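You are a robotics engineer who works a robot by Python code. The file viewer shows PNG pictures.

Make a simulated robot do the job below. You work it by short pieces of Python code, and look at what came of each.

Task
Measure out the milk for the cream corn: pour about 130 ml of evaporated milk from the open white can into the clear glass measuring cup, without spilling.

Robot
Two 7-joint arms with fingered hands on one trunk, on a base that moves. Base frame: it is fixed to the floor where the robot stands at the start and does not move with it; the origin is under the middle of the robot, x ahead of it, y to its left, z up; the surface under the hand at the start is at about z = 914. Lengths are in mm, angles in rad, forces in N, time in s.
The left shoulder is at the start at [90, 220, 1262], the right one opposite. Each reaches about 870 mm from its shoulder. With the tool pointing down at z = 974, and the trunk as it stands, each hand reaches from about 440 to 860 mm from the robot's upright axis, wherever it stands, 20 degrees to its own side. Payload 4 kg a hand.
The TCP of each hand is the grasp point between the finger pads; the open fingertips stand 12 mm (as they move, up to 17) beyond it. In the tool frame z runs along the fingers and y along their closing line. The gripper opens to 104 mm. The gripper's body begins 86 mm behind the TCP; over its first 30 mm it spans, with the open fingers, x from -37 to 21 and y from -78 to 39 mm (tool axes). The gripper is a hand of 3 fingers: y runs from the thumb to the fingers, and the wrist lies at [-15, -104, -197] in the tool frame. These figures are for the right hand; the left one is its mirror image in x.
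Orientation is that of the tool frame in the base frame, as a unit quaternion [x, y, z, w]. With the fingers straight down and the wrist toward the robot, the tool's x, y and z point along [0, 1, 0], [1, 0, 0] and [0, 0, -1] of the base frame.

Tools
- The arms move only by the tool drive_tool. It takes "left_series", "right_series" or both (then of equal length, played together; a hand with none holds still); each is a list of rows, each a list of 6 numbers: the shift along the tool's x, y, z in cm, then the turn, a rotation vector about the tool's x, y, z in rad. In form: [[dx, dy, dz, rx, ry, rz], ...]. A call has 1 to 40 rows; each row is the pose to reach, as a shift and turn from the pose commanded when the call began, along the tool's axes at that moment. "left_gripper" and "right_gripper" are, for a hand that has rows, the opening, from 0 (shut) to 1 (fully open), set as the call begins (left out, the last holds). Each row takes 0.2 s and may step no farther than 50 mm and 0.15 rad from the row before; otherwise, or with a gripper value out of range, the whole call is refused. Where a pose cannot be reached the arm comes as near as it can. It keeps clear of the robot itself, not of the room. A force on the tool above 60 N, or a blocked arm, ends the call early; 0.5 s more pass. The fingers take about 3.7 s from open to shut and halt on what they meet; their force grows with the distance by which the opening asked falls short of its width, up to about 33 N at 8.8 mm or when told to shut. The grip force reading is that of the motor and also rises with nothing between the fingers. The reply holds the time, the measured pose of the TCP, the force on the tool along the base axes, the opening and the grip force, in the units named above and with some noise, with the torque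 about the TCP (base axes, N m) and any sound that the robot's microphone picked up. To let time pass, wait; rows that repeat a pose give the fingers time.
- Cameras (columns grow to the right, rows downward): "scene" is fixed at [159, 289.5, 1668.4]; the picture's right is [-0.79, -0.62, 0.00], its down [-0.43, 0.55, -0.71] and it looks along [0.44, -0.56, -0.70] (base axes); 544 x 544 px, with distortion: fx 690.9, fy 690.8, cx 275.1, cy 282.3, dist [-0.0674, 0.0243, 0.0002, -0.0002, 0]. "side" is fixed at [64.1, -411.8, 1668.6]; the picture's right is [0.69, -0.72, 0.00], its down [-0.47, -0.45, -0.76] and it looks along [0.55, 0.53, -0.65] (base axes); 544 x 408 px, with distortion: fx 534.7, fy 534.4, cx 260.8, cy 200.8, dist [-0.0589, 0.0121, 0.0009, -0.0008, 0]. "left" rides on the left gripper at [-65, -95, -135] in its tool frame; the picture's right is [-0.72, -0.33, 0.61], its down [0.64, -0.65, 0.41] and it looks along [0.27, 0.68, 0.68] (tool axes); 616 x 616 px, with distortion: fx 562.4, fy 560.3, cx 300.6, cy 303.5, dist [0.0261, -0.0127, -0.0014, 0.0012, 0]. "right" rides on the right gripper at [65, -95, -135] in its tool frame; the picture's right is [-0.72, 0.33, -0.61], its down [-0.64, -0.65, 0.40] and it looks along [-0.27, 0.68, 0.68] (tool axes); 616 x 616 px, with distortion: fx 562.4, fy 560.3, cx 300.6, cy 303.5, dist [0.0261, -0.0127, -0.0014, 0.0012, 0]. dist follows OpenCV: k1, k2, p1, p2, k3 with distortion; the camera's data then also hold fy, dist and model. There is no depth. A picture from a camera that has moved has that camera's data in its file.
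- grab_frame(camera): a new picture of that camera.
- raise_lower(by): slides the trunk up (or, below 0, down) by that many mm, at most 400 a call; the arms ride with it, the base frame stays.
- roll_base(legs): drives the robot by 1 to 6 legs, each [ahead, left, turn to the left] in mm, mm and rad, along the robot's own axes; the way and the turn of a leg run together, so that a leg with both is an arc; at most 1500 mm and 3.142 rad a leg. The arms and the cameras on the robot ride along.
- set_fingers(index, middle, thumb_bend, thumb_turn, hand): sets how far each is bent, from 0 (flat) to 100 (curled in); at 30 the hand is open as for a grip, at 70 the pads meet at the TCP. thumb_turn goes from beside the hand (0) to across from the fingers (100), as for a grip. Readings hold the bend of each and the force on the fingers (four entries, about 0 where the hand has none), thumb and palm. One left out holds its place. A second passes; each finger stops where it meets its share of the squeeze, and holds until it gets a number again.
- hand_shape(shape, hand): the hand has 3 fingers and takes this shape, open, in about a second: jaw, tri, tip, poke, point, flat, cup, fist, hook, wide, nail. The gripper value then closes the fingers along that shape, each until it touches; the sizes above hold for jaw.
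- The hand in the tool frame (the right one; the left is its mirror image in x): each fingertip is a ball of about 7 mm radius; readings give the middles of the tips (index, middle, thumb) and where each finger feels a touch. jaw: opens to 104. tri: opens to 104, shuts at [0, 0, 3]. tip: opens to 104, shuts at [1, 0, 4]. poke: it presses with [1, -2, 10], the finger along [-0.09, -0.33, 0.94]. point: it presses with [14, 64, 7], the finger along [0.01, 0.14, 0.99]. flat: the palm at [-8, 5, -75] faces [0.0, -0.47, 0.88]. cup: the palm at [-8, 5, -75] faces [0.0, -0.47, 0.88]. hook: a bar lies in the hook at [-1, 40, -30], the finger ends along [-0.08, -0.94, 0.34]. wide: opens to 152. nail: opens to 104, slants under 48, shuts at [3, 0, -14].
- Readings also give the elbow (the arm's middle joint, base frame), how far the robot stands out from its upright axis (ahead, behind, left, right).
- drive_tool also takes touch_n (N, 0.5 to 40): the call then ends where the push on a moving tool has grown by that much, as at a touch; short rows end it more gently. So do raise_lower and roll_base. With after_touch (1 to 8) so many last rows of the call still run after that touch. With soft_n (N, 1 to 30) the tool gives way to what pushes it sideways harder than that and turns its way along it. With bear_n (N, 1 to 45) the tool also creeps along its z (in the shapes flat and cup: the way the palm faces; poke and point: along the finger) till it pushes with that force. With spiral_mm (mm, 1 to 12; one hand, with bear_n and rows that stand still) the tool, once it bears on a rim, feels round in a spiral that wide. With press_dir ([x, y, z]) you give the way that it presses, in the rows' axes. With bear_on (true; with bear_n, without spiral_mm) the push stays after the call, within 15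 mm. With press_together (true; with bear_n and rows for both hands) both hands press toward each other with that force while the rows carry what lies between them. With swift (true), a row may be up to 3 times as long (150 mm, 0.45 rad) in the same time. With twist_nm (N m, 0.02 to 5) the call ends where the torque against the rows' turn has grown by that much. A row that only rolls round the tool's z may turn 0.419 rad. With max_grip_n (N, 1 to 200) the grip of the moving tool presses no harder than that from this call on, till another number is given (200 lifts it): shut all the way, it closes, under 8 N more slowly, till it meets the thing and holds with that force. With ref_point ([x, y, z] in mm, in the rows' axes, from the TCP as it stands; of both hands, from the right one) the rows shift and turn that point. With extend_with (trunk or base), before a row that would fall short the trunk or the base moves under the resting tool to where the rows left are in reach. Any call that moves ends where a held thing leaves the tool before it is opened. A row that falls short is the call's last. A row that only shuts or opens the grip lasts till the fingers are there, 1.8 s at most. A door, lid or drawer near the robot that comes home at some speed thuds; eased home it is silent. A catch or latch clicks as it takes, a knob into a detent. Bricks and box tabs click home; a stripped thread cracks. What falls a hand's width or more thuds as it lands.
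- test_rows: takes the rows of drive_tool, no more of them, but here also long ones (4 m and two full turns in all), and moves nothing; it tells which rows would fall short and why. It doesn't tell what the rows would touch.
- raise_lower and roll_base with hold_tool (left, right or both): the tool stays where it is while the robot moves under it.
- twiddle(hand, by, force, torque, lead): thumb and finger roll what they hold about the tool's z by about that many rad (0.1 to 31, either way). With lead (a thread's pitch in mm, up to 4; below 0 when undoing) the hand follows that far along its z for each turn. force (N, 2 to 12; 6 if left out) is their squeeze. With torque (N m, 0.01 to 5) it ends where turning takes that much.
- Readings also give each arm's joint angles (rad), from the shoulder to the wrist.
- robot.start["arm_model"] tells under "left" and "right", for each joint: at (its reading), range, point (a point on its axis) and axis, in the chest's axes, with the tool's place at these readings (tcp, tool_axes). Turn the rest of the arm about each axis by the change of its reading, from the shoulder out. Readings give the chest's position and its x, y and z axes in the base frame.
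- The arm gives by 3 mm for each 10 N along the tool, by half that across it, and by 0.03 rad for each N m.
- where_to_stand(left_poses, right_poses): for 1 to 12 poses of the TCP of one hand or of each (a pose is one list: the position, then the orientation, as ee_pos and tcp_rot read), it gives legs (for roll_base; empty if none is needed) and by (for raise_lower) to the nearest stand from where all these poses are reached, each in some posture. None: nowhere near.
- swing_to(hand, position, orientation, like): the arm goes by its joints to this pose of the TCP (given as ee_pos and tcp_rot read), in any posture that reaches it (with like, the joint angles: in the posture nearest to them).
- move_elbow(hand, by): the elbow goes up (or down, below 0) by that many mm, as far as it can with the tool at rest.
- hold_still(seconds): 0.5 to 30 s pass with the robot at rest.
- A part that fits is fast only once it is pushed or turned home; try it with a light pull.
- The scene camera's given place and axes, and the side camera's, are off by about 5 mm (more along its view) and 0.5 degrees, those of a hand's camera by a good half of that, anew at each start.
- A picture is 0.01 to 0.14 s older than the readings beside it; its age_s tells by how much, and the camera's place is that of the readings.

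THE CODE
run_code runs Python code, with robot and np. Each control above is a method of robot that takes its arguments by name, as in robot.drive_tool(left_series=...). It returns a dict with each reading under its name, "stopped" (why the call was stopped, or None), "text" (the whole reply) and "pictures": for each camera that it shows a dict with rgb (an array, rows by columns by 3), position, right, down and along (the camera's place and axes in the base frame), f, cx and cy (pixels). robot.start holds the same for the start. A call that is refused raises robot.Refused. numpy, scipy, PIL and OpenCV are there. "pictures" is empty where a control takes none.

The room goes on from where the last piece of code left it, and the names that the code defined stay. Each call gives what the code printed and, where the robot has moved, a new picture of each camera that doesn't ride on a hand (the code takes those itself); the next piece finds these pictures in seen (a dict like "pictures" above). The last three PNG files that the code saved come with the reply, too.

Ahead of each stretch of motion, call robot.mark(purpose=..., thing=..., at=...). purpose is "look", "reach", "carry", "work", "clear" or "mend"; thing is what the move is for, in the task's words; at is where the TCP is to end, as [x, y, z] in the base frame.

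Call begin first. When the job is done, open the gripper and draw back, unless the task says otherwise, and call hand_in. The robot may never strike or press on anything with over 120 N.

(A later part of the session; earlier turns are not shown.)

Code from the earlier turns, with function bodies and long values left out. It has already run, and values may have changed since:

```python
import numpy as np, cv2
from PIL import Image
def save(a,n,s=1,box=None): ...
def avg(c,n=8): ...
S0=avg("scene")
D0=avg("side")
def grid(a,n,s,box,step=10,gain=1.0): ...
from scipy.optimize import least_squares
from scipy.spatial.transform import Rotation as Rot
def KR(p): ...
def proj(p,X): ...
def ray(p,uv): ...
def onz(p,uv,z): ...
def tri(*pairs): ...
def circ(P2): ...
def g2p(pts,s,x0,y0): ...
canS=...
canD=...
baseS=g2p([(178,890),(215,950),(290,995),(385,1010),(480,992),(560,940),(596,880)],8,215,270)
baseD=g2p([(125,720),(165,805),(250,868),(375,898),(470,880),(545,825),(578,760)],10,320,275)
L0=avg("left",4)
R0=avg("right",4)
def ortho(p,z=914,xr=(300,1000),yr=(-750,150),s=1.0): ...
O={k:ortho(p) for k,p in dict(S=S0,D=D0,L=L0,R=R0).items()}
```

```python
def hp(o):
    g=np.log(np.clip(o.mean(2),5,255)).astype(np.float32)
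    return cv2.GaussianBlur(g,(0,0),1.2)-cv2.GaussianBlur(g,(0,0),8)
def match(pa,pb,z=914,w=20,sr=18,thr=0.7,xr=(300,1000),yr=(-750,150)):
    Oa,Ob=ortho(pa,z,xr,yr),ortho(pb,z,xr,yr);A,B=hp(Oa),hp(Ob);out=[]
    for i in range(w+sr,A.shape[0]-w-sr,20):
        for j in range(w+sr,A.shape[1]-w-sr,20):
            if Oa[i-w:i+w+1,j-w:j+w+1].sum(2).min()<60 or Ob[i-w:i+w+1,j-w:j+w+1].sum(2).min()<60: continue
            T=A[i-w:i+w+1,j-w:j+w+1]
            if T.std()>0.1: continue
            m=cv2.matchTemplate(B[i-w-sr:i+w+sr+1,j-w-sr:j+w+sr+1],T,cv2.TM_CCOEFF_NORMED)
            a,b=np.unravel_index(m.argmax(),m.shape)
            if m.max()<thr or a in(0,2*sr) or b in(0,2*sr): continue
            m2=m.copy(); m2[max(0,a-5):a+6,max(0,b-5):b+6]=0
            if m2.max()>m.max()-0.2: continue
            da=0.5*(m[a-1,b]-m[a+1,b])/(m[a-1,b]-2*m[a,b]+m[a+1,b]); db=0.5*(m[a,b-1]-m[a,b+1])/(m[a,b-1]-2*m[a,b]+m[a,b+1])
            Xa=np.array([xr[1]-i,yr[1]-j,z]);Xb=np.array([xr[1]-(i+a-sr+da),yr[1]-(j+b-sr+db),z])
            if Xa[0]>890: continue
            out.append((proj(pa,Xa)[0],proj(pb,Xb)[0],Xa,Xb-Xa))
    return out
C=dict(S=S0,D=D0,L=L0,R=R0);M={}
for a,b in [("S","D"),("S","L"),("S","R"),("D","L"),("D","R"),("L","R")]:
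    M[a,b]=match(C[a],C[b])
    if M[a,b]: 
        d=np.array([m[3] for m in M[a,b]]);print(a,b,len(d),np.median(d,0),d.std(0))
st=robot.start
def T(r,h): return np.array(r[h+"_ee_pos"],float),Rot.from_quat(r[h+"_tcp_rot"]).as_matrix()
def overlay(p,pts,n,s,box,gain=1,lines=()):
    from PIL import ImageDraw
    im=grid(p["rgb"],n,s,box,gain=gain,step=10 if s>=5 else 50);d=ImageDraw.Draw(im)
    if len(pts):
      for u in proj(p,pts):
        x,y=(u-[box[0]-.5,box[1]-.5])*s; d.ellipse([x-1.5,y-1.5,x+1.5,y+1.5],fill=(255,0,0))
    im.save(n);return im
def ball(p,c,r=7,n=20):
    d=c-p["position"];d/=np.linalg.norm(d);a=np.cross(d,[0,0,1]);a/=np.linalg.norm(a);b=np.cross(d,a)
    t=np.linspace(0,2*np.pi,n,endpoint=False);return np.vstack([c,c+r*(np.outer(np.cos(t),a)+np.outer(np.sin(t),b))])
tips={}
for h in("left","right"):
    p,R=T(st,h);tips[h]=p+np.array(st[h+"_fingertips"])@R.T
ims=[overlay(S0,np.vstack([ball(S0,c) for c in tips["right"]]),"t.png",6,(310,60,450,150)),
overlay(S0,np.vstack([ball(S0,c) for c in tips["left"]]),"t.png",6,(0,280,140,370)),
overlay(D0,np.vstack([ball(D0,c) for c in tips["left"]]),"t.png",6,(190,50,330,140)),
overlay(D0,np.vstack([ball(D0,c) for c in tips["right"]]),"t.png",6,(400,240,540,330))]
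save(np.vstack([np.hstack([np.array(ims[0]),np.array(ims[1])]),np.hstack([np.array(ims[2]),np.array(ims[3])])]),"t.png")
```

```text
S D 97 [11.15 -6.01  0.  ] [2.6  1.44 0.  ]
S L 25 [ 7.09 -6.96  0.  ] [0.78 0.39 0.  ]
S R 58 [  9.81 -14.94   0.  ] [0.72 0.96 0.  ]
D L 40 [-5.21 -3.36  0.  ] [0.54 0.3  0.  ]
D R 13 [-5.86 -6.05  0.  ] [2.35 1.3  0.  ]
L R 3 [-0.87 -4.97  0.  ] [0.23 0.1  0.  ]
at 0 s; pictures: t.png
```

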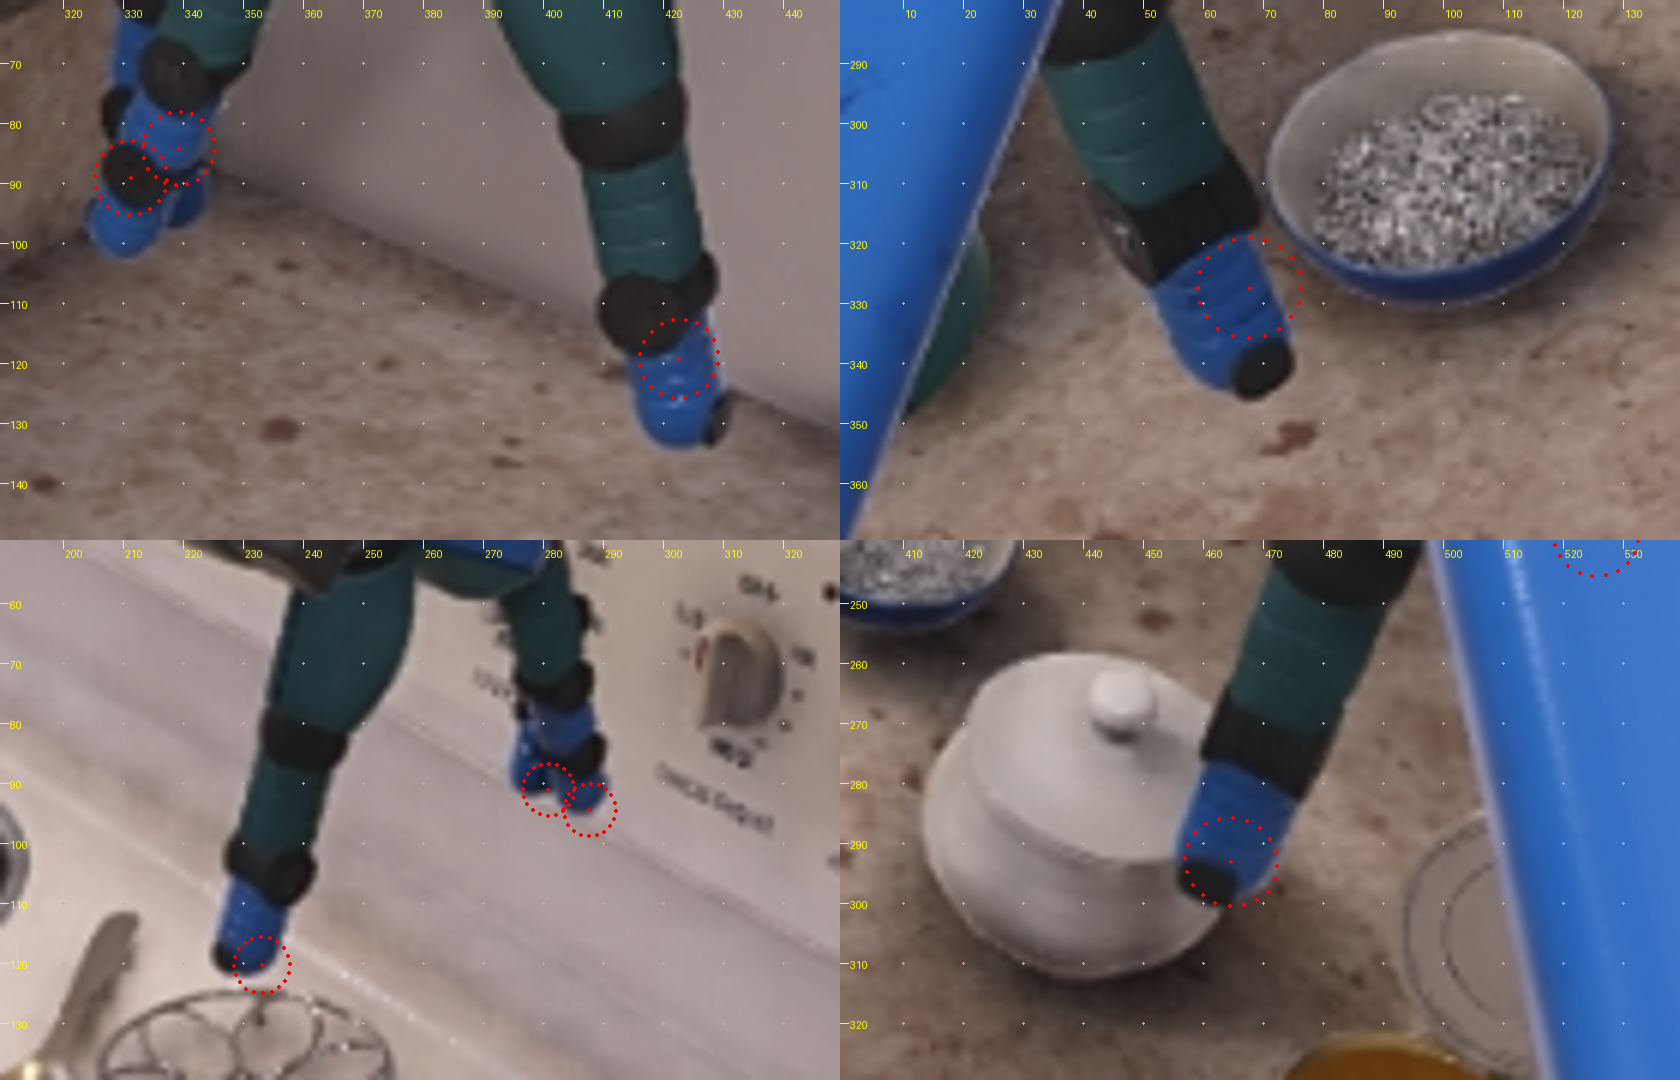

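```python
def corr(p,x):
    q=dict(p);K,R=KR(p)
    q["position"]=p["position"]+R.T@x[:3]
    R2=Rot.from_rotvec(x[3:6]).as_matrix()@R
    q["right"],q["down"],q["along"]=R2
    return q
tipobs=[("S",tips["right"][0],(330,96)),("S",tips["right"][1],(338,91.2)),("S",tips["right"][2],(422.3,127.3)),("S",tips["left"][2],(65.5,336.3)),
("D",tips["left"][2],(230.3,117.2)),("D",tips["left"][0],(286,90.5)),("D",tips["left"][1],(278.6,87.5)),("D",tips["right"][2],(463.3,292.3))]
names="SDLR"
def res(x):
    Cc={k:corr(C[k],x[6*i:6*i+6]) for i,k in enumerate(names)};z=x[24];r=[]
    for (a,b),m in M.items():
        if not m: continue
        Xa=onz(Cc[a],[i[0] for i in m],z);Xb=onz(Cc[b],[i[1] for i in m],z)
        r+=list(((Xa-Xb)[:,:2]/0.6).ravel())
    for k,X,uv in tipobs: r+=list((proj(Cc[k],X)[0]-uv)/1.0)
    for i,k in enumerate(names):
        f=1 if k in "SD" else .6
        r+=list(x[6*i:6*i+3]/(np.array([4,4,7])*f))+list(x[6*i+3:6*i+6]/(0.007*f))
    r.append((z-914)/3)
    return np.array(r)
x0=np.zeros(25);x0[24]=914
sol=least_squares(res,x0,loss="soft_l1",x_scale=np.r_[np.tile([1,1,1,.001,.001,.001],4),1])
X=sol.x;print(X[:24].reshape(4,6)*[1,1,1,57.3,57.3,57.3],X[24],np.sqrt(np.mean(sol.fun**2)),sol.fun[-41:-25])
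CX={k:X[6*i:6*i+6] for i,k in enumerate(["scene","side","left","right"])}
S=corr(S0,CX["scene"]);D=corr(D0,CX["side"]);Rc=corr(R0,CX["right"])
for z in [1000,1003,1005,1007,1010]:
    print("rim",z,circ(onz(S,canS,z)),circ(onz(D,canD,z)))
for z in [910,914,917]:
    print("base",z,circ(onz(S,baseS,z)),circ(onz(D,baseD,z)))
cupS=g2p([(58,520),(85,410),(150,310),(260,225),(380,177),(500,163),(640,188),(760,255),(830,350),(856,450),(835,570),(770,675),(680,750)],8,100,350)
cupD=g2p([(490,128),(600,143),(700,190),(780,260),(822,350),(790,470),(700,555),(600,592),(490,604),(380,594),(280,552),(200,480)],10,235,210)
for z in [1020,1025,1030,1035,1040,1045]:
    print("cup",z,circ(onz(S,cupS,z)),circ(onz(D,cupD,z)))
liqS=g2p([(215,562),(280,515),(340,497),(390,492),(450,500),(510,522),(555,558)],8,215,270)
liqD=g2p([(215,388),(270,355),(340,340),(410,345),(480,368),(540,410),(565,435)],10,320,275)
for z in [955,960,965,970,975]:
    print("liq",z,circ(onz(S,liqS,z)),circ(onz(D,liqD,z)))
```

```text
[[-0.16 -1.43  3.91 -0.56 -0.1   0.06]
 [ 2.69  0.94  4.66  0.21 -0.03 -0.11]
 [ 2.75 -0.81  0.87 -0.2  -0.03  0.04]
 [-2.02  0.01 -3.45 -0.05 -0.22 -0.1 ]] 914.6669990198701 0.4848684968991439 [ 0.63  0.67  0.61  0.6  -0.01 -0.32 -0.38 -0.27  0.39  0.16 -0.22  0.78  0.23  0.41  0.19 -1.68]
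rim 1000 [ 546.48 -180.75   37.56    0.59] [ 547.61 -166.51   37.49    0.78]
rim 1003 [ 544.74 -178.65   37.39    0.58] [ 545.45 -167.62   37.32    0.78]
rim 1005 [ 543.59 -177.25   37.28    0.58] [ 544.01 -168.35   37.21    0.77]
rim 1007 [ 542.43 -175.85   37.17    0.58] [ 542.57 -169.09   37.1     0.77]
rim 1010 [ 540.7  -173.74   37.      0.58] [ 540.4  -170.2    36.93    0.77]
base 910 [ 542.89 -175.6    37.69    0.18] [ 543.42 -169.12   38.1     0.22]
base 914 [ 540.87 -173.15   37.49    0.17] [ 540.9  -170.4    37.89    0.22]
base 917 [ 539.36 -171.32   37.34    0.17] [ 539.01 -171.37   37.74    0.22]
cup 1020 [549.82   5.85  56.7    0.39] [550.08  -0.19  56.17   0.37]
cup 1025 [546.82   8.02  56.27   0.39] [546.34  -3.38  55.74   0.37]
cup 1030 [543.82  10.19  55.83   0.38] [542.6   -6.58  55.3    0.36]
cup 1035 [540.81  12.36  55.39   0.38] [538.87  -9.77  54.86   0.36]
cup 1040 [537.81  14.53  54.95   0.38] [535.13 -12.96  54.43   0.36]
cup 1045 [534.81  16.7   54.51   0.37] [531.39 -16.15  53.99   0.36]
liq 955 [ 545.03 -179.25   34.96    0.09] [ 546.54 -167.34   35.31    0.07]
liq 960 [ 542.33 -175.98   34.71    0.09] [ 543.17 -169.06   35.06    0.07]
liq 965 [ 539.64 -172.71   34.46    0.08] [ 539.8  -170.78   34.81    0.07]
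liq 970 [ 536.94 -169.43   34.22    0.08] [ 536.43 -172.5    34.56    0.07]
liq 975 [ 534.25 -166.16   33.97    0.08] [ 533.06 -174.22   34.31    0.07]
at 0 s; pictures: none, as the robot has not moved
```

```python
def planewarp(p,o,ax,ay,ra,rb,s=0.33):
    a=np.arange(ra[0],ra[1],s);b=np.arange(rb[0],rb[1],s);A,B=np.meshgrid(a,b)
    uv=proj(p,o+np.outer(A.ravel(),ax)+np.outer(B.ravel(),ay)).astype(np.float32)
    im=np.clip(cv2.remap(p["rgb"].astype(np.float32),uv[:,0].reshape(A.shape),uv[:,1].reshape(A.shape),cv2.INTER_CUBIC),0,255).astype(np.uint8).copy()
    for u in range(int(np.ceil(ra[0]/20))*20,ra[1],20):
        cv2.putText(im,str(u),(int((u-ra[0])/s),12),0,.4,(255,255,0))
        for v in range(int(np.ceil(rb[0]/20))*20,rb[1],20):
            cv2.circle(im,(int((u-ra[0])/s),int((v-rb[0])/s)),1,(0,255,255));cv2.putText(im,str(v),(0,int((v-rb[0])/s)),0,.4,(255,255,0))
    return im
p,R=T(st,"right");a=planewarp(S,p+R[:,0]*4,R[:,1],R[:,2],(-170,100),(-260,30))
p,R=T(st,"left");b=planewarp(D,p-R[:,0]*4,R[:,1],R[:,2],(-170,100),(-260,30))
for im in(a,b): cv2.circle(im,(int(175/.33),int((260-18)/.33)),int(37.3/.33),(255,0,0))
save(np.hstack([a,b]),"a.png")
# lid fit
lidS=g2p([(720,57),(775,85),(805,160),(810,240),(785,350),(730,440),(655,482),(600,455),(570,390),(566,290),(595,175),(655,90)],8,215,270)
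lidD=g2p([(320,510),(420,470),(560,440),(700,425),(785,428),(700,458),(580,498),(450,530)],10,320,275)
CAN=np.array([540,-171.5,914.5]);HC=97.5
def lidpts(x,n=200):
    az,el,r,rh=x;u=np.array([np.cos(az),np.sin(az),0]);t=np.array([-u[1],u[0],0]);w=u*np.cos(el)+np.array([0,0,np.sin(el)])
    c=CAN+[0,0,HC]+u*rh+w*r;th=np.linspace(0,2*np.pi,n);return c+r*(np.outer(np.cos(th),t)+np.outer(np.sin(th),w))
def f(x):
    L=lidpts(x,720);return np.r_[[np.linalg.norm(proj(S,L)-u,axis=1).min() for u in lidS],[np.linalg.norm(proj(D,L)-u,axis=1).min() for u in lidD]]
s=least_squares(f,[-2.1,1.1,34,35],x_scale=[.03,.03,1,1],diff_step=1e-2);LID=s.x;print("lid",np.degrees(s.x[:2]),s.x[2:],s.fun)
print("spout",tri((S,(128.5,456)),(D,(248.5,232))))
print("handle",onz(S,[(194,360)],990),onz(D,[(333,278)],990))
print("ramekin",circ(onz(S,np.array([(745,635),(810,590),(876,640),(812,684)])/2,968)),circ(onz(S,np.array([(750,690),(810,721),(860,697)])/2,914.5)))
print("corn",circ(onz(S,np.array([(552,455),(601,422),(651,455),(602,489)])/2,1026)),circ(onz(Rc,np.array([(182,600),(245,536),(318,605),(255,675)])/1.5,1026)))
print("sugar knob",tri((S,(189.5,255)),(Rc,(93,226))))
print("edge",onz(S,np.array([(625,1080),(850,845),(1085,598)])/2,914.5))
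print("spoon",onz(S,np.array([(735,830),(530,985)])/2,920))
```

```text
lid [-127.     62.08] [34.5  33.77] [0.39 0.34 0.46 0.6  0.28 0.37 0.53 0.13 0.13 0.1  0.22 0.85 0.19 0.72 0.8  0.36 0.2  1.46 0.13 1.08]
spout (array([ 533.6,   66.6, 1016.4]), [0.9, 0.9])
handle [[584.51 -90.36 990.  ]] [[572.95 -92.03 990.  ]]
ramekin [ 419.76 -338.36   45.02    0.29] [ 423.28 -349.27   43.12    0.  ]
corn [ 609.5  -349.03   37.09    1.09] [ 611.87 -352.98   37.06    0.59]
sugar knob (array([ 712.5, -220.8, 1005.3]), [0.0, 0.0])
edge [[ 345.73  -20.58  914.5 ]
 [ 323.88 -240.14  914.5 ]
 [ 291.28 -552.01  914.5 ]]
spoon [[ 387.87 -200.51  920.  ]
 [ 423.65  -31.68  920.  ]]
at 0 s; pictures: a.png
```

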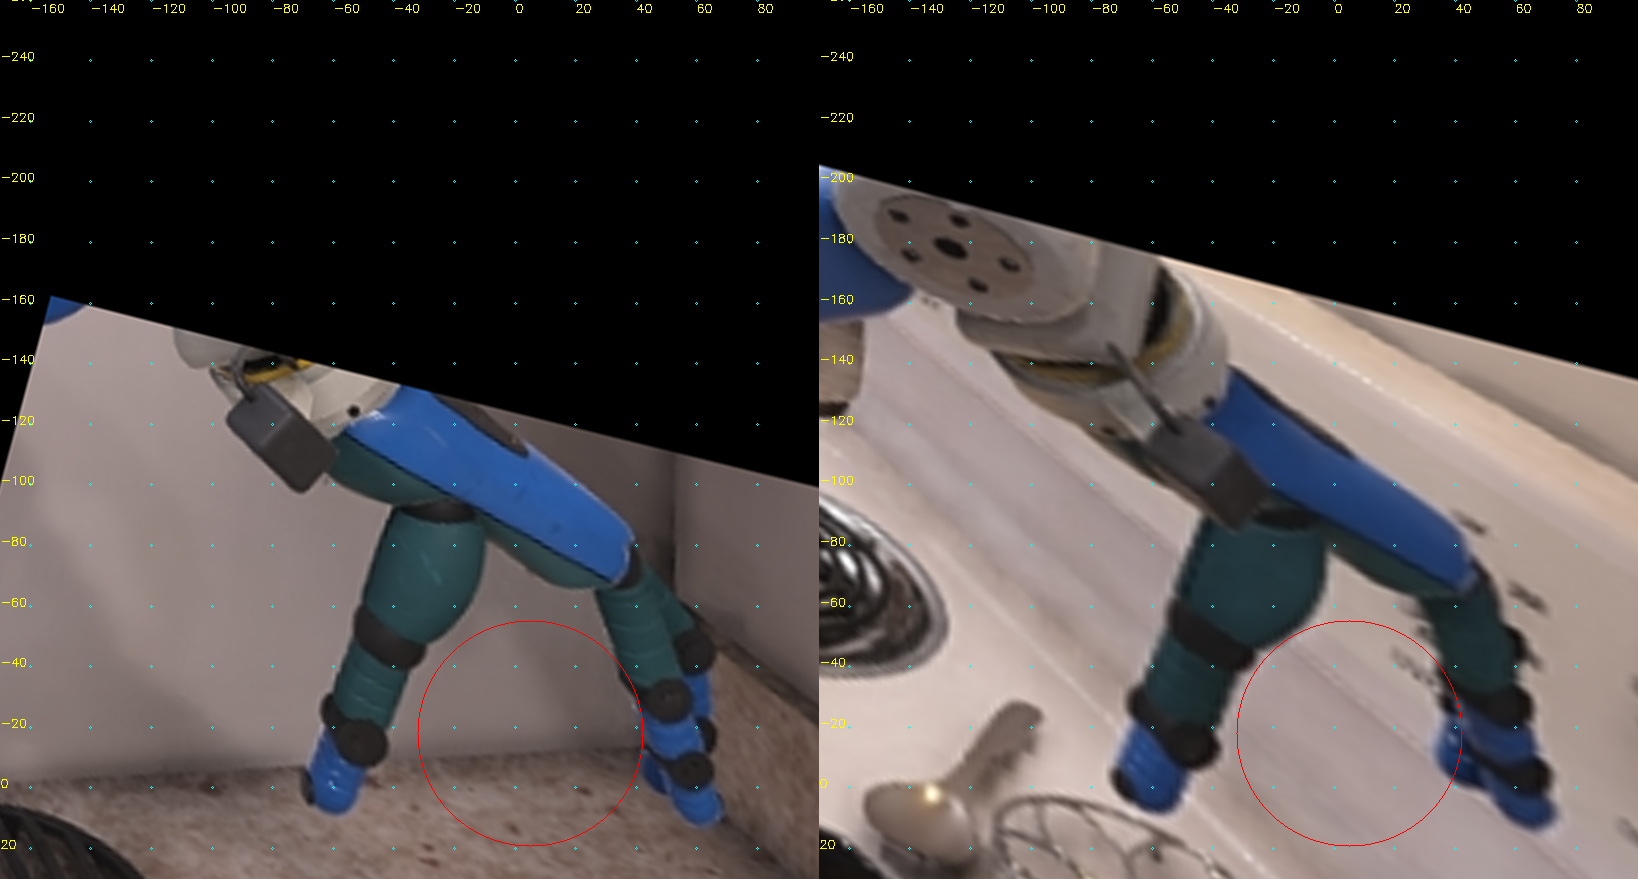

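```python
from scipy.spatial.transform import Slerp
def Rside(a,ph):
    a,ph=np.radians([a,ph]);z=np.array([np.cos(a)*np.cos(ph),np.sin(a)*np.cos(ph),-np.sin(ph)]);y=np.array([np.sin(a),-np.cos(a),0]);return np.c_[np.cross(y,z),y,z]
def rows(poses,cmd):
    p0,R0_=cmd;out=[]
    for p,R in poses: out.append([float(v) for v in np.r_[R0_.T@(p-p0)/10,Rot.from_matrix(R0_.T@R).as_rotvec()]])
    return out
def steps(poses,cmd):
    q=[cmd]+list(poses);return np.array([[np.linalg.norm(b[0]-a[0]),Rot.from_matrix(a[1].T@b[1]).magnitude()] for a,b in zip(q,q[1:])])
cmd=(np.array(st["right_ee_pos"],float),np.array([[0,1,0],[1,0,0],[0,0,-1.]]))
A_=35;RG=Rside(A_,15);hd=np.array([np.cos(np.radians(A_)),np.sin(np.radians(A_)),0])
PG=np.array([CAN[0],CAN[1],958.])+hd*6-RG[:,1]*1
def bez(P,t):
    P=[np.array(p,float) for p in P]
    while len(P)>1:P=[(1-t)*a+t*b for a,b in zip(P,P[1:])]
    return P[0]
PRE=PG-RG[:,2]*105+[0,0,10]
sl=Slerp([0,1],Rot.from_matrix([cmd[1],RG]))
N=20;ease=lambda t:0.5*t+0.5*(3*t*t-2*t**3)
app=[(bez([cmd[0],[465,-270,1190],PRE-hd*35+[0,0,45],PRE],ease(i/N)),sl(ease(min(1,i/17))).as_matrix()) for i in range(1,N+1)]
print(steps(app,cmd).max(0))
def handcam(p,R):
    q=dict(R0);p0,Rr=T(st,"right");K,Rc_=KR(Rc)
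    q["position"]=p+R@(Rr.T@(Rc["position"]-p0));q["right"],q["down"],q["along"]=(R@Rr.T@Rc_.T).T;return q
am=st["arm_model"]["right"];CH=np.array(st["chest position"]);CA=np.array(st["chest axes"]).T
def fk(q):
    R=np.eye(3);t=np.zeros(3);pts=[];axs=[]
    for i in range(7):
        p=np.array(am["point"][i]);a=np.array(am["axis"][i]);pts.append(CH+CA@(R@p+t));axs.append(CA@R@a)
        Ri=Rot.from_rotvec(a*(q[i]-am["at"][i])).as_matrix();t=t+R@(p-Ri@p);R=R@Ri
    return CH+CA@(R@am["tcp"]+t),CA@R@np.array(am["tool_axes"]).T,np.array(pts),np.array(axs)
def ik(q,p,R):
    q=np.array(q,float)
    for k in range(60):
        pp,RR,pts,axs=fk(q);e=np.r_[(p-pp)/300,Rot.from_matrix(R@RR.T).as_rotvec()]
        J=np.vstack([np.cross(axs,pp-pts).T/300,axs.T]);q+=0.5*J.T@np.linalg.solve(J@J.T+1e-4*np.eye(6),e)
    return q
q=st["right_joint angles"]
for i,(p,R) in enumerate(app+[(PG,RG)]):
    q=ik(q,p,R);c=handcam(p,R);v=c["position"]-(CAN+[0,0,HC])
    print(i,p.round(),q,fk(q)[2][3].round(),fk(q)[2][5].round(),proj(c,CAN+[0,0,HC])[0].round(),proj(c,[552,3.5,950])[0].round(),round(np.degrees(np.arcsin(v[2]/np.linalg.norm(v)))))
qg=q
print(robot.test_rows(right_series=rows(app+[(PG,RG)],cmd))["text"])
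CUP=np.array([552,3.5,1014.5])
def dirv(a): return np.array([np.cos(np.radians(a)),np.sin(np.radians(a)),0])
def pourpose(th,lip,b,c,grip=None):
    # b: lip heading on the standing can; c: pour heading
    pg,Rg=grip or (PG,RG)
    Rw=Rot.from_rotvec(np.radians(th)*dirv(c+90)).as_matrix()@Rot.from_euler("z",c-b,degrees=True).as_matrix()
    lip0=CAN+[0,0,HC]+dirv(b)*37.3
    return lip+Rw@(pg-lip0),Rw@Rg
for b,c in[(75,75),(75,90),(80,100),(65,85)]:
    q=qg;ps=[];print(b,c)
    for th,d,h in[(0,-120,40),(25,-70,45),(50,-25,38),(72,-22,22)]:
        p,R=pourpose(th,CUP+dirv(c)*d+[0,0,h],b,c);q=ik(q,p,R);ps.append((p,R))
        print("  ",th,p.round(),q,fk(q)[2][3].round(),fk(q)[2][5].round(),proj(handcam(p,R),[CUP+dirv(c)*d+[0,0,h],CUP,CUP-[0,0,72]]).round().ravel())
    print(robot.test_rows(right_series=rows(app+[(PG,RG)]+ps,cmd))["text"])
```

```text
[21.46  0.12]
0 [ 493. -321. 1265.] [ 0.91  1.69 -0.32  2.06  1.58 -1.44  0.76] [ 156. -527. 1328.] [ 383. -341. 1459.] [-126.  346.] [-393.  205.] 67
1 [ 489. -315. 1256.] [ 0.82  1.76 -0.28  2.11  1.61 -1.33  0.84] [ 136. -529. 1338.] [ 374. -342. 1446.] [-110.  373.] [-385.  249.] 66
2 [ 486. -309. 1244.] [ 0.7   1.88 -0.26  2.17  1.64 -1.15  0.92] [ 108. -525. 1361.] [ 363. -342. 1428.] [-90. 400.] [-374.  298.] 65
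3 [ 481. -302. 1231.] [ 0.64  2.05 -0.32  2.24  1.67 -0.91  1.03] [  77. -510. 1396.] [ 351. -342. 1408.] [-67. 426.] [-360.  349.] 63
4 [ 477. -295. 1215.] [ 0.64  2.15 -0.42  2.32  1.61 -0.72  1.18] [  59. -498. 1416.] [ 337. -341. 1384.] [-41. 450.] [-343.  402.] 61
5 [ 472. -288. 1198.] [ 0.64  2.21 -0.51  2.4   1.46 -0.58  1.41] [  48. -490. 1427.] [ 323. -339. 1356.] [-14. 470.] [-323.  453.] 59
6 [ 468. -281. 1180.] [ 0.66  2.22 -0.62  2.48  1.17 -0.5   1.75] [  44. -490. 1426.] [ 309. -337. 1326.] [ 14. 484.] [-301.  502.] 56
7 [ 464. -275. 1160.] [ 0.73  2.19 -0.79  2.56  0.81 -0.51  2.11] [  46. -499. 1413.] [ 294. -332. 1295.] [ 40. 492.] [-279.  548.] 53
8 [ 460. -268. 1140.] [ 0.79  2.14 -0.97  2.62  0.45 -0.58  2.44] [  53. -508. 1397.] [ 281. -327. 1261.] [ 63. 494.] [-257.  591.] 50
9 [ 456. -262. 1120.] [ 0.8   2.07 -1.11  2.66  0.14 -0.68  2.72] [  67. -517. 1381.] [ 269. -320. 1228.] [ 82. 492.] [-235.  629.] 46
10 [ 453. -257. 1100.] [ 0.75  1.99 -1.2   2.68 -0.1  -0.81  2.93] [  85. -526. 1360.] [ 258. -312. 1195.] [ 95. 486.] [-215.  665.] 43
11 [ 451. -251. 1081.] [ 0.69  1.89 -1.26  2.68 -0.29 -0.95  3.07] [ 105. -533. 1334.] [ 250. -303. 1163.] [103. 478.] [-197.  698.] 39
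12 [ 450. -247. 1064.] [ 0.62  1.78 -1.3   2.66 -0.43 -1.07  3.16] [ 122. -539. 1303.] [ 243. -293. 1134.] [106. 469.] [-182.  728.] 35
13 [ 450. -242. 1048.] [ 0.56  1.68 -1.33  2.63 -0.54 -1.17  3.23] [ 135. -540. 1271.] [ 238. -284. 1107.] [105. 461.] [-168.  757.] 31
14 [ 451. -238. 1034.] [ 0.52  1.58 -1.34  2.59 -0.62 -1.25  3.28] [ 145. -539. 1241.] [ 236. -274. 1084.] [102. 454.] [-157.  782.] 28
15 [ 452. -235. 1022.] [ 0.48  1.5  -1.35  2.55 -0.68 -1.3   3.32] [ 151. -536. 1216.] [ 235. -265. 1065.] [ 96. 448.] [-149.  805.] 25
16 [ 454. -232. 1013.] [ 0.46  1.44 -1.36  2.51 -0.72 -1.34  3.36] [ 155. -532. 1196.] [ 235. -258. 1049.] [ 91. 443.] [-143.  824.] 22
17 [ 456. -229. 1005.] [ 0.46  1.41 -1.36  2.49 -0.73 -1.34  3.35] [ 158. -530. 1188.] [ 237. -255. 1042.] [ 84. 429.] [-155.  818.] 21
18 [ 459. -227.  999.] [ 0.46  1.39 -1.37  2.47 -0.74 -1.34  3.35] [ 161. -528. 1182.] [ 240. -253. 1036.] [ 79. 419.] [-164.  815.] 20
19 [ 461. -225.  995.] [ 0.46  1.38 -1.37  2.45 -0.74 -1.34  3.35] [ 163. -527. 1177.] [ 242. -251. 1032.] [ 76. 412.] [-171.  813.] 19
20 [ 544. -167.  958.] [ 0.59  1.06 -1.34  2.16 -0.62 -1.31  3.25] [ 227. -476. 1112.] [ 325. -193.  994.] [186. 280.] [-181.  879.] 17
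right hand would fall short: row 8, 9, 10, 11, 12, 13, 14, 15, 16, 17, 18, 19, 20, 21 (row 8: joint 4 at its end (1 is at the shoulder); short by 9.0 mm and 0.052 rad; another posture of the arm reaches the last pose; with extend_with the robot looks for a place from which the rows are in reach)
right fingertips at the last pose, as now bent (base frame): [[579.0, -212.0, 965.0], [577.0, -214.0, 948.0], [510.0, -117.0, 959.0]]
75 75
   0 [ 516. -144. 1000.] [ 0.61  1.06 -1.32  2.33 -0.57 -1.45  3.14] [ 231. -475. 1115.] [ 296. -170. 1037.] [  74.  362. -155.  691.   26.  777.]
   25 [ 523. -115. 1024.] [ 0.82  0.94 -1.33  2.37 -0.31 -1.72  2.64] [ 290. -437. 1128.] [ 310. -119. 1092.] [  74.  362. -139.  567.  -38.  725.]
   50 [ 532.  -81. 1042.] [ 1.04  0.75 -1.36  2.28 -0.11 -1.99  2.24] [ 351. -372. 1148.] [ 328.  -52. 1128.] [ 74. 362. -47. 474. -70. 669.]
   72 [ 533.  -78. 1050.] [ 1.19  0.65 -1.43  2.2   0.01 -2.14  1.96] [ 379. -332. 1176.] [ 338.  -16. 1139.] [  74.  362.  -53.  389. -189.  591.]
right hand would fall short: row 8, 9, 10, 11, 12, 13, 14, 15, 16, 17, 18, 19, 20, 21, 22, 23, 24, 25 (row 8: joint 4 at its end (1 is at the shoulder); short by 9.0 mm and 0.052 rad; another posture of the arm reaches the last pose; with extend_with the robot looks for a place from which the rows are in reach)
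right fingertips at the last pose, as now bent (base frame): [[576.0, -95.0, 1086.0], [570.0, -111.0, 1084.0], [492.0, -54.0, 1015.0]]
75 90
   0 [ 555. -149. 1000.] [ 0.69  1.22 -1.33  2.21 -0.58 -0.98  3.28] [ 227. -498. 1165.] [ 350. -230. 1037.] [  74.  362. -155.  691.   26.  777.]
   25 [ 555. -118. 1024.] [ 0.92  1.15 -1.41  2.31 -0.28 -1.25  2.73] [ 276. -474. 1189.] [ 350. -177. 1092.] [  74.  362. -139.  567.  -38.  725.]
   50 [ 555.  -83. 1042.] [ 1.14  0.96 -1.47  2.31 -0.08 -1.58  2.3 ] [ 335. -420. 1203.] [ 350. -108. 1128.] [ 74. 362. -47. 474. -70. 669.]
   72 [ 555.  -80. 1050.] [ 1.28  0.85 -1.55  2.27  0.01 -1.77  2.  ] [ 367. -380. 1225.] [ 350.  -70. 1139.] [  74.  362.  -53.  389. -189.  591.]
right hand would fall short: row 8, 9, 10, 11, 12, 13, 14, 15, 16, 17, 18, 19, 20, 21, 22, 23, 24, 25 (row 8: joint 4 at its end (1 is at the shoulder); short by 9.0 mm and 0.052 rad; another posture of the arm reaches the last pose; with extend_with the robot looks for a place from which the rows are in reach)
right fingertips at the last pose, as now bent (base frame): [[601.0, -85.0, 1086.0], [599.0, -102.0, 1084.0], [509.0, -67.0, 1015.0]]
80 100
   0 [ 582. -146. 1000.] [ 0.74  1.22 -1.32  2.1  -0.59 -0.81  3.33] [ 236. -496. 1172.] [ 385. -245. 1037.] [  73.  367. -176.  737.   20.  821.]
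   25 [ 577. -116. 1024.] [ 0.96  1.18 -1.44  2.23 -0.34 -1.08  2.79] [ 276. -477. 1201.] [ 376. -195. 1084.] [  73.  367. -155.  597.  -49.  768.]
   50 [ 571.  -82. 1043.] [ 1.15  1.03 -1.53  2.27 -0.2  -1.39  2.34] [ 326. -434. 1215.] [ 365. -131. 1115.] [ 73. 367. -54. 491. -83. 707.]
   72 [ 570.  -78. 1051.] [ 1.28  0.93 -1.62  2.27 -0.15 -1.57  2.02] [ 354. -402. 1232.] [ 359. -100. 1122.] [  73.  367.  -60.  400. -211.  626.]
right hand would fall short: row 8, 9, 10, 11, 12, 13, 14, 15, 16, 17, 18, 19, 20, 21, 22, 23, 24, 25 (row 8: joint 4 at its end (1 is at the shoulder); short by 9.0 mm and 0.052 rad; another posture of the arm reaches the last pose; with extend_with the robot looks for a place from which the rows are in reach)
right fingertips at the last pose, as now bent (base frame): [[613.0, -77.0, 1090.0], [614.0, -93.0, 1088.0], [526.0, -72.0, 1011.0]]
65 85
   0 [ 541. -148. 1000.] [ 0.68  1.28 -1.34  2.22 -0.65 -0.88  3.33] [ 217. -507. 1177.] [ 344. -247. 1037.] [  78.  350. -113.  610.   43.  697.]
   25 [ 544. -118. 1024.] [ 0.98  1.22 -1.44  2.35 -0.19 -1.15  2.73] [ 269. -484. 1212.] [ 349. -191. 1106.] [  78.  350. -104.  511.  -13.  649.]
   50 [ 547.  -83. 1042.] [ 1.24  1.01 -1.49  2.34  0.14 -1.51  2.31] [ 337. -424. 1235.] [ 356. -113. 1154.] [ 78. 350. -29. 441. -42. 601.]
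   72 [ 547.  -79. 1050.] [ 1.4   0.86 -1.55  2.27  0.3  -1.74  2.03] [ 373. -374. 1259.] [ 360.  -64. 1172.] [  78.  350.  -38.  367. -145.  526.]
right hand would fall short: row 8, 9, 10, 11, 12, 13, 14, 15, 16, 17, 18, 19, 20, 21, 22, 23, 24, 25 (row 8: joint 4 at its end (1 is at the shoulder); short by 9.0 mm and 0.052 rad; another posture of the arm reaches the last pose; with extend_with the robot looks for a place from which the rows are in reach)
right fingertips at the last pose, as now bent (base frame): [[597.0, -86.0, 1077.0], [595.0, -103.0, 1076.0], [496.0, -65.0, 1022.0]]
at 0 s; pictures: scene, side
```

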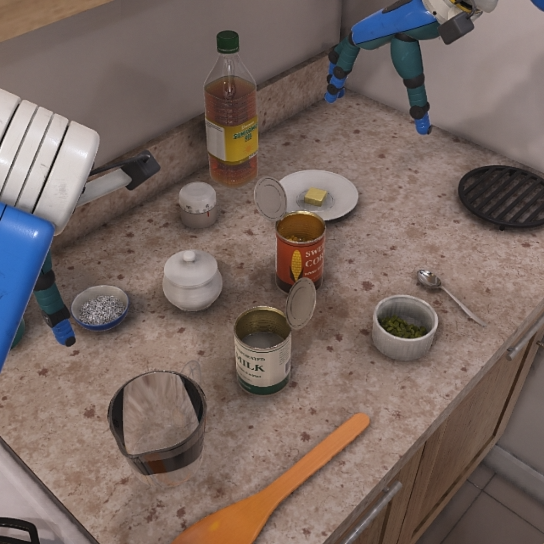

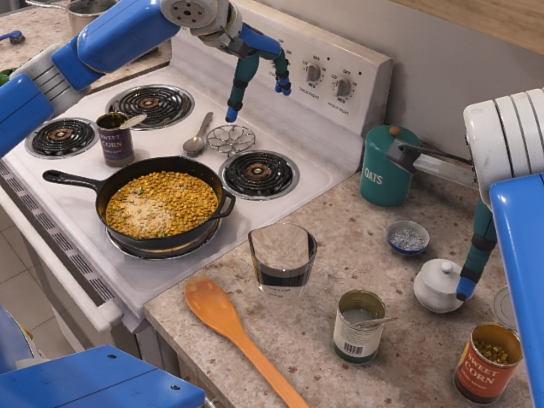

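```python
import time
def plan(A,ph,back=85,up=10,zg=958.,N=20,nr=18,mid=(500,-300,1170)):
    RG=Rside(A,ph);hd=dirv(A);PG=np.array([CAN[0],CAN[1],zg])+hd*5-RG[:,1]*1
    PRE=PG-RG[:,2]*back+[0,0,up];sl=Slerp([0,1],Rot.from_matrix([cmd[1],RG]))
    app=[(bez([cmd[0],mid,PRE-hd*35+[0,0,45],PRE],ease(i/N)),sl(ease(min(1,i/nr))).as_matrix()) for i in range(1,N+1)]
    return app,PG,RG
t0=time.time()
for A in[40,50,60,70]:
  for ph in[15,22,30]:
    app,PG,RG=plan(A,ph);b=A+40;c=90
    ps=[pourpose(th,CUP+dirv(c)*d+[0,0,h],b,c,(PG,RG)) for th,d,h in[(0,-120,40),(25,-70,45),(50,-25,38),(75,-22,22)]]
    q=st["right_joint angles"];Q=[]
    for p,R in app+[(PG,RG)]+ps: q=ik(q,p,R);Q.append(q)
    Q=np.array(Q)
    print(A,ph,"grasp",Q[20],"pour",Q[-1],"max4",Q[:,3].max().round(2),"min|6|",abs(Q[:,5]).min().round(2),"max7",Q[:,6].max().round(2))
    print("    ",robot.test_rows(right_series=rows(app+[(PG,RG)]+ps,cmd))["text"].split("\n")[0][:230])
print(time.time()-t0)
```

```text
40 15 grasp [ 0.47  1.09 -1.2   2.16 -0.66 -1.13  3.2 ] pour [ 1.21  0.83 -1.46  2.27 -0.03 -1.8   1.86] max4 2.56 min|6| 0.46 max7 3.33
     right hand would fall short: row 11, 12, 13, 14, 15, 16, 17, 18, 19, 20, 21, 22, 23, 24, 25 (row 11: joint 4, 7 at its end (1 is at the shoulder); short by 11.0 mm and 0.052 rad; another posture of the arm reaches the last pose; w
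40 22 grasp [ 0.4   1.07 -1.05  2.2  -0.48 -1.11  2.96] pour [ 1.18  0.74 -1.41  2.22 -0.02 -1.92  1.74] max4 2.58 min|6| 0.54 max7 3.09
     right hand would fall short: row 11, 13, 14, 15, 16, 17, 18, 19, 20, 21, 22, 23, 24, 25 (row 11: joint 4, 7 at its end (1 is at the shoulder); short by 8.0 mm and 0.035 rad; another posture of the arm reaches the last pose; with e
40 30 grasp [ 0.35  1.02 -0.91  2.24 -0.29 -1.15  2.68] pour [ 1.17  0.65 -1.37  2.14 -0.04 -2.05  1.61] max4 2.59 min|6| 0.66 max7 2.79
     right hand would fall short: row 14, 15, 16, 17, 18, 19, 20, 21, 22, 23, 24, 25 (row 14: joint 1, 4, 7 at its end (1 is at the shoulder); short by 6.0 mm and 0.035 rad; another posture of the arm reaches the last pose; with extend
50 15 grasp [ 0.57  1.2  -1.31  2.13 -0.74 -0.93  3.36] pour [ 1.28  0.83 -1.53  2.27  0.01 -1.8   1.93] max4 2.46 min|6| 0.33 max7 3.55
     every row is in reach
50 22 grasp [ 0.45  1.19 -1.11  2.18 -0.51 -0.88  3.05] pour [ 1.22  0.75 -1.45  2.22  0.01 -1.92  1.78] max4 2.48 min|6| 0.41 max7 3.26
     every row is in reach
50 30 grasp [ 0.35  1.14 -0.91  2.22 -0.24 -0.9   2.68] pour [ 1.17  0.65 -1.38  2.14 -0.03 -2.05  1.62] max4 2.49 min|6| 0.52 max7 2.87
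     every row is in reach
60 15 grasp [ 0.66  1.28 -1.4   2.07 -0.9  -0.74  3.56] pour [ 1.35  0.83 -1.6   2.27  0.05 -1.8   1.99] max4 2.35 min|6| 0.18 max7 3.84
     every row is in reach
60 22 grasp [ 0.45  1.25 -1.08  2.12 -0.58 -0.61  3.11] pour [ 1.23  0.75 -1.45  2.22  0.01 -1.92  1.78] max4 2.36 min|6| 0.25 max7 3.44
     every row is in reach
60 30 grasp [ 0.31  1.19 -0.84  2.16 -0.16 -0.63  2.57] pour [ 1.13  0.64 -1.34  2.14 -0.07 -2.05  1.57] max4 2.38 min|6| 0.37 max7 2.79
     every row is in reach
70 15 grasp [ 0.26  1.18 -0.85  1.98  2.07  0.26  0.37] pour [ 1.18  0.83 -1.44  2.27  3.1   1.8  -1.3 ] max4 2.31 min|6| 0.04 max7 1.15
     every row is in reach
70 22 grasp [ 0.06  0.99 -0.49  2.02  0.41 -0.26  1.81] pour [ 0.61  0.47 -0.88  2.2  -0.5  -1.75  1.1 ] max4 2.3 min|6| 0.07 max7 1.95
     every row is in reach
70 30 grasp [ 0.13  1.05 -0.53  2.08  0.4  -0.42  1.82] pour [ 0.82  0.52 -1.05  2.13 -0.4  -1.96  1.2 ] max4 2.3 min|6| 0.22 max7 1.96
     every row is in reach
9.234813690185547
at 0 s; pictures: scene, side
```

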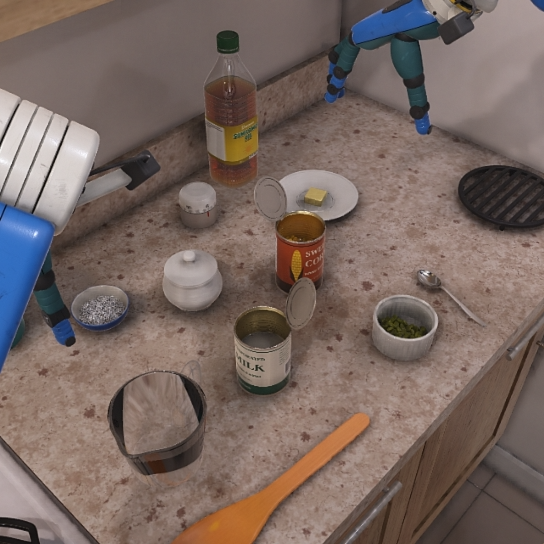

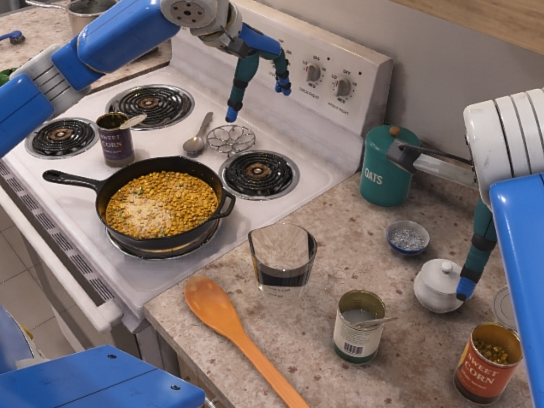

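```python
app,PG,RG=plan(53,21,N=18,nr=16)
print(steps(app,cmd).max(0))
for i,(p,R) in enumerate(app+[(PG,RG)]):
    c=handcam(p,R);v=c["position"]-(CAN+[0,0,HC])
    print(i,p.round(),proj(c,[CAN+[0,0,HC],CAN,[552,3.5,950]]).round().ravel(),round(np.degrees(np.arcsin(v[2]/np.linalg.norm(v)))),round(np.linalg.norm(v)))
ps=[pourpose(th,CUP+dirv(92)*d+[0,0,h],88,92,(PG,RG)) for th,d,h in[(0,-120,40),(25,-70,45),(50,-25,38),(80,-22,22)]]
print(robot.test_rows(right_series=rows(app+[(PG,RG)]+ps+ps[::-1]+[(PG,RG)],cmd))["text"])
```

```text
[22.6  0.1]
0 [ 496. -323. 1262.] [-128.  343. -139.  397. -393.  199.] 67 424
1 [ 496. -320. 1250.] [-114.  366. -122.  423. -385.  237.] 66 414
2 [ 496. -316. 1234.] [ -96.  390. -101.  451. -373.  280.] 65 403
3 [ 495. -311. 1217.] [ -75.  414.  -75.  479. -358.  326.] 63 389
4 [ 494. -305. 1198.] [ -51.  436.  -46.  506. -339.  371.] 62 375
5 [ 493. -299. 1178.] [ -24.  453.  -13.  529. -318.  415.] 59 359
6 [ 492. -293. 1157.] [   2.  465.   21.  548. -295.  457.] 57 342
7 [ 490. -286. 1135.] [  28.  472.   56.  562. -271.  495.] 54 326
8 [ 489. -279. 1114.] [  51.  473.   89.  571. -247.  529.] 51 310
9 [ 487. -272. 1094.] [  70.  470.  121.  575. -224.  560.] 47 295
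10 [ 487. -265. 1074.] [  86.  462.  149.  575. -203.  587.] 43 281
11 [ 486. -258. 1057.] [  96.  453.  173.  571. -184.  611.] 39 269
12 [ 486. -252. 1042.] [ 103.  443.  194.  566. -167.  632.] 36 259
13 [ 487. -246. 1029.] [ 106.  434.  211.  560. -153.  651.] 32 250
14 [ 489. -241. 1018.] [ 106.  425.  224.  554. -141.  668.] 30 243
15 [ 491. -237. 1010.] [ 106.  418.  233.  549. -133.  681.] 27 237
16 [ 493. -233. 1003.] [ 103.  406.  233.  541. -140.  675.] 26 231
17 [ 494. -230.  998.] [ 101.  397.  234.  536. -145.  672.] 25 226
18 [ 542. -167.  958.] [ 199.  277.  350.  490. -148.  668.] 22 151
every row is in reach
right fingertips at the last pose, as now bent (base frame): [[590.0, -197.0, 964.0], [587.0, -202.0, 948.0], [494.0, -129.0, 959.0]]
at 0 s; pictures: scene, side
```

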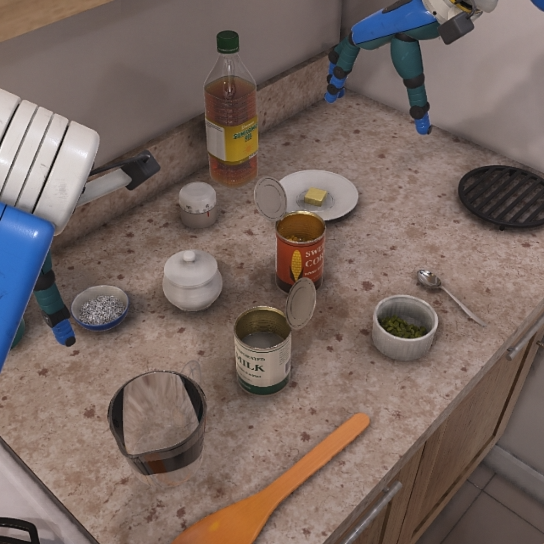

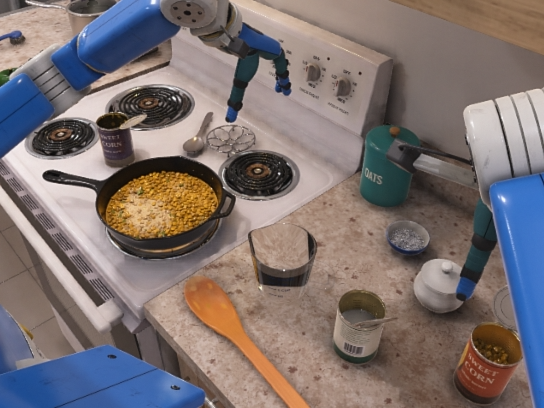

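```python
def avg(c,n=8):
    fr=[robot.grab_frame(camera=c)["pictures"][c] for i in range(n)]
    p=dict(fr[-1]); p["rgb"]=np.mean([f["rgb"].astype(float) for f in fr],0)
    for k in("position","right","down","along"): p[k]=np.mean([f[k] for f in fr],0)
    return corr(p,CX[c])
SB=avg("scene",16);DB=avg("side",16)
LOG=[]
def show(r):
    print(r["stopped"],{k[6:] if k.startswith("right_") else k:v for k,v in r.items() if k.startswith("right_") or k in("t","chest position") or not(k.startswith("left_") or k in st)})
def go(poses,**kw):
    global cmd
    r=robot.drive_tool(right_series=rows(poses,cmd),**kw);LOG.append(r)
    if r["stopped"] is None: cmd=poses[-1]
    else: cmd=T(r,"right");print("STOPPED",r["text"])
    p,R=T(r,"right");print("err",p-cmd[0],np.degrees(Rot.from_matrix(R@cmd[1].T).as_rotvec()))
    return r
robot.mark(purpose="reach",thing="open white can of evaporated milk",at=PG.round().tolist())
r=go(app[:10]);print(r["text"])
R1=avg("right",8);S1=avg("scene",4);D1=avg("side",4)
th=np.linspace(0,2*np.pi,48,endpoint=False)
def ring(c,r,R=np.eye(3),n=48):
    th=np.linspace(0,2*np.pi,n,endpoint=False);return np.array(c)+r*np.c_[np.cos(th),np.sin(th),0*th]@R.T
save(R1["rgb"],"a.png",1.5)
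overlay(R1,np.vstack([ring(CAN+[0,0,HC],37.3),ring(CAN,37.3),ring([CAN[0],CAN[1],966.5],35.5)]),"b.png",5,(0,370,230,616),gain=1.3)
```

```text
err [0.75 0.2  1.96] [ 0.26 -0.01 -0.16]
t: 3.1
left_ee_pos: [589.8, 96.0, 1240.1]
left_tcp_rot: [0.708, 0.707, 0.0, -0.001]
left_contact_force: [0.1, 0.2, 0.3]
left_wrist_torque: [-0.02, 0.06, 0.02]
left_gripper_width: 103.4
left_gripper_force: 0.1
left_shape: jaw
left_bend: [30.0, 30.0, 30.0, 97.0]
left_finger forces: [0.0, 0.0, 0.0, 0.0, 0.0, 0.0]
left_fingertips: [[-6.0, 58.2, 3.1], [10.6, 59.8, 4.0], [-0.4, -58.9, 2.2]]
left_joint angles: [1.34, 0.777, -0.607, 1.803, 1.005, -1.881, 0.993]
left_elbow: [378.6, 358.8, 1261.2]
right_ee_pos: [488.2, -271.5, 1095.5]
right_tcp_rot: [0.766, 0.511, 0.348, -0.174]
right_contact_force: [-0.2, -0.1, 0.3]
right_wrist_torque: [0.02, 0.0, -0.03]
right_gripper_width: 103.9
right_gripper_force: 0.1
right_shape: jaw
right_bend: [30.0, 30.0, 30.0, 97.0]
right_finger forces: [0.0, 0.1, 0.0, 0.0, 0.0, 0.1]
right_fingertips: [[5.9, 57.9, 3.1], [-11.3, 58.3, 4.3], [0.6, -58.8, 1.9]]
right_joint angles: [0.621, 2.005, -0.956, 2.452, 0.209, -0.38, 2.585]
right_elbow: [84.7, -521.3, 1370.0]
right joints allow a turn about the tool's z of: [1.92, 0.0]
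trunk travel left (down, up): [-661.0, 279.0]
robot x, y, heading: [2.2, 2.4, 0.004]
stands out: [666.0, 306.0, 434.0, 603.0]
chest position: [2.9, -1.5, 1245.2]
chest axes: [[1.0, 0.0, -0.0023], [0.0, 1.0, 0.0011], [0.0023, -0.0011, 1.0]]
at 3 s; pictures: scene, side, a.png, b.png
```

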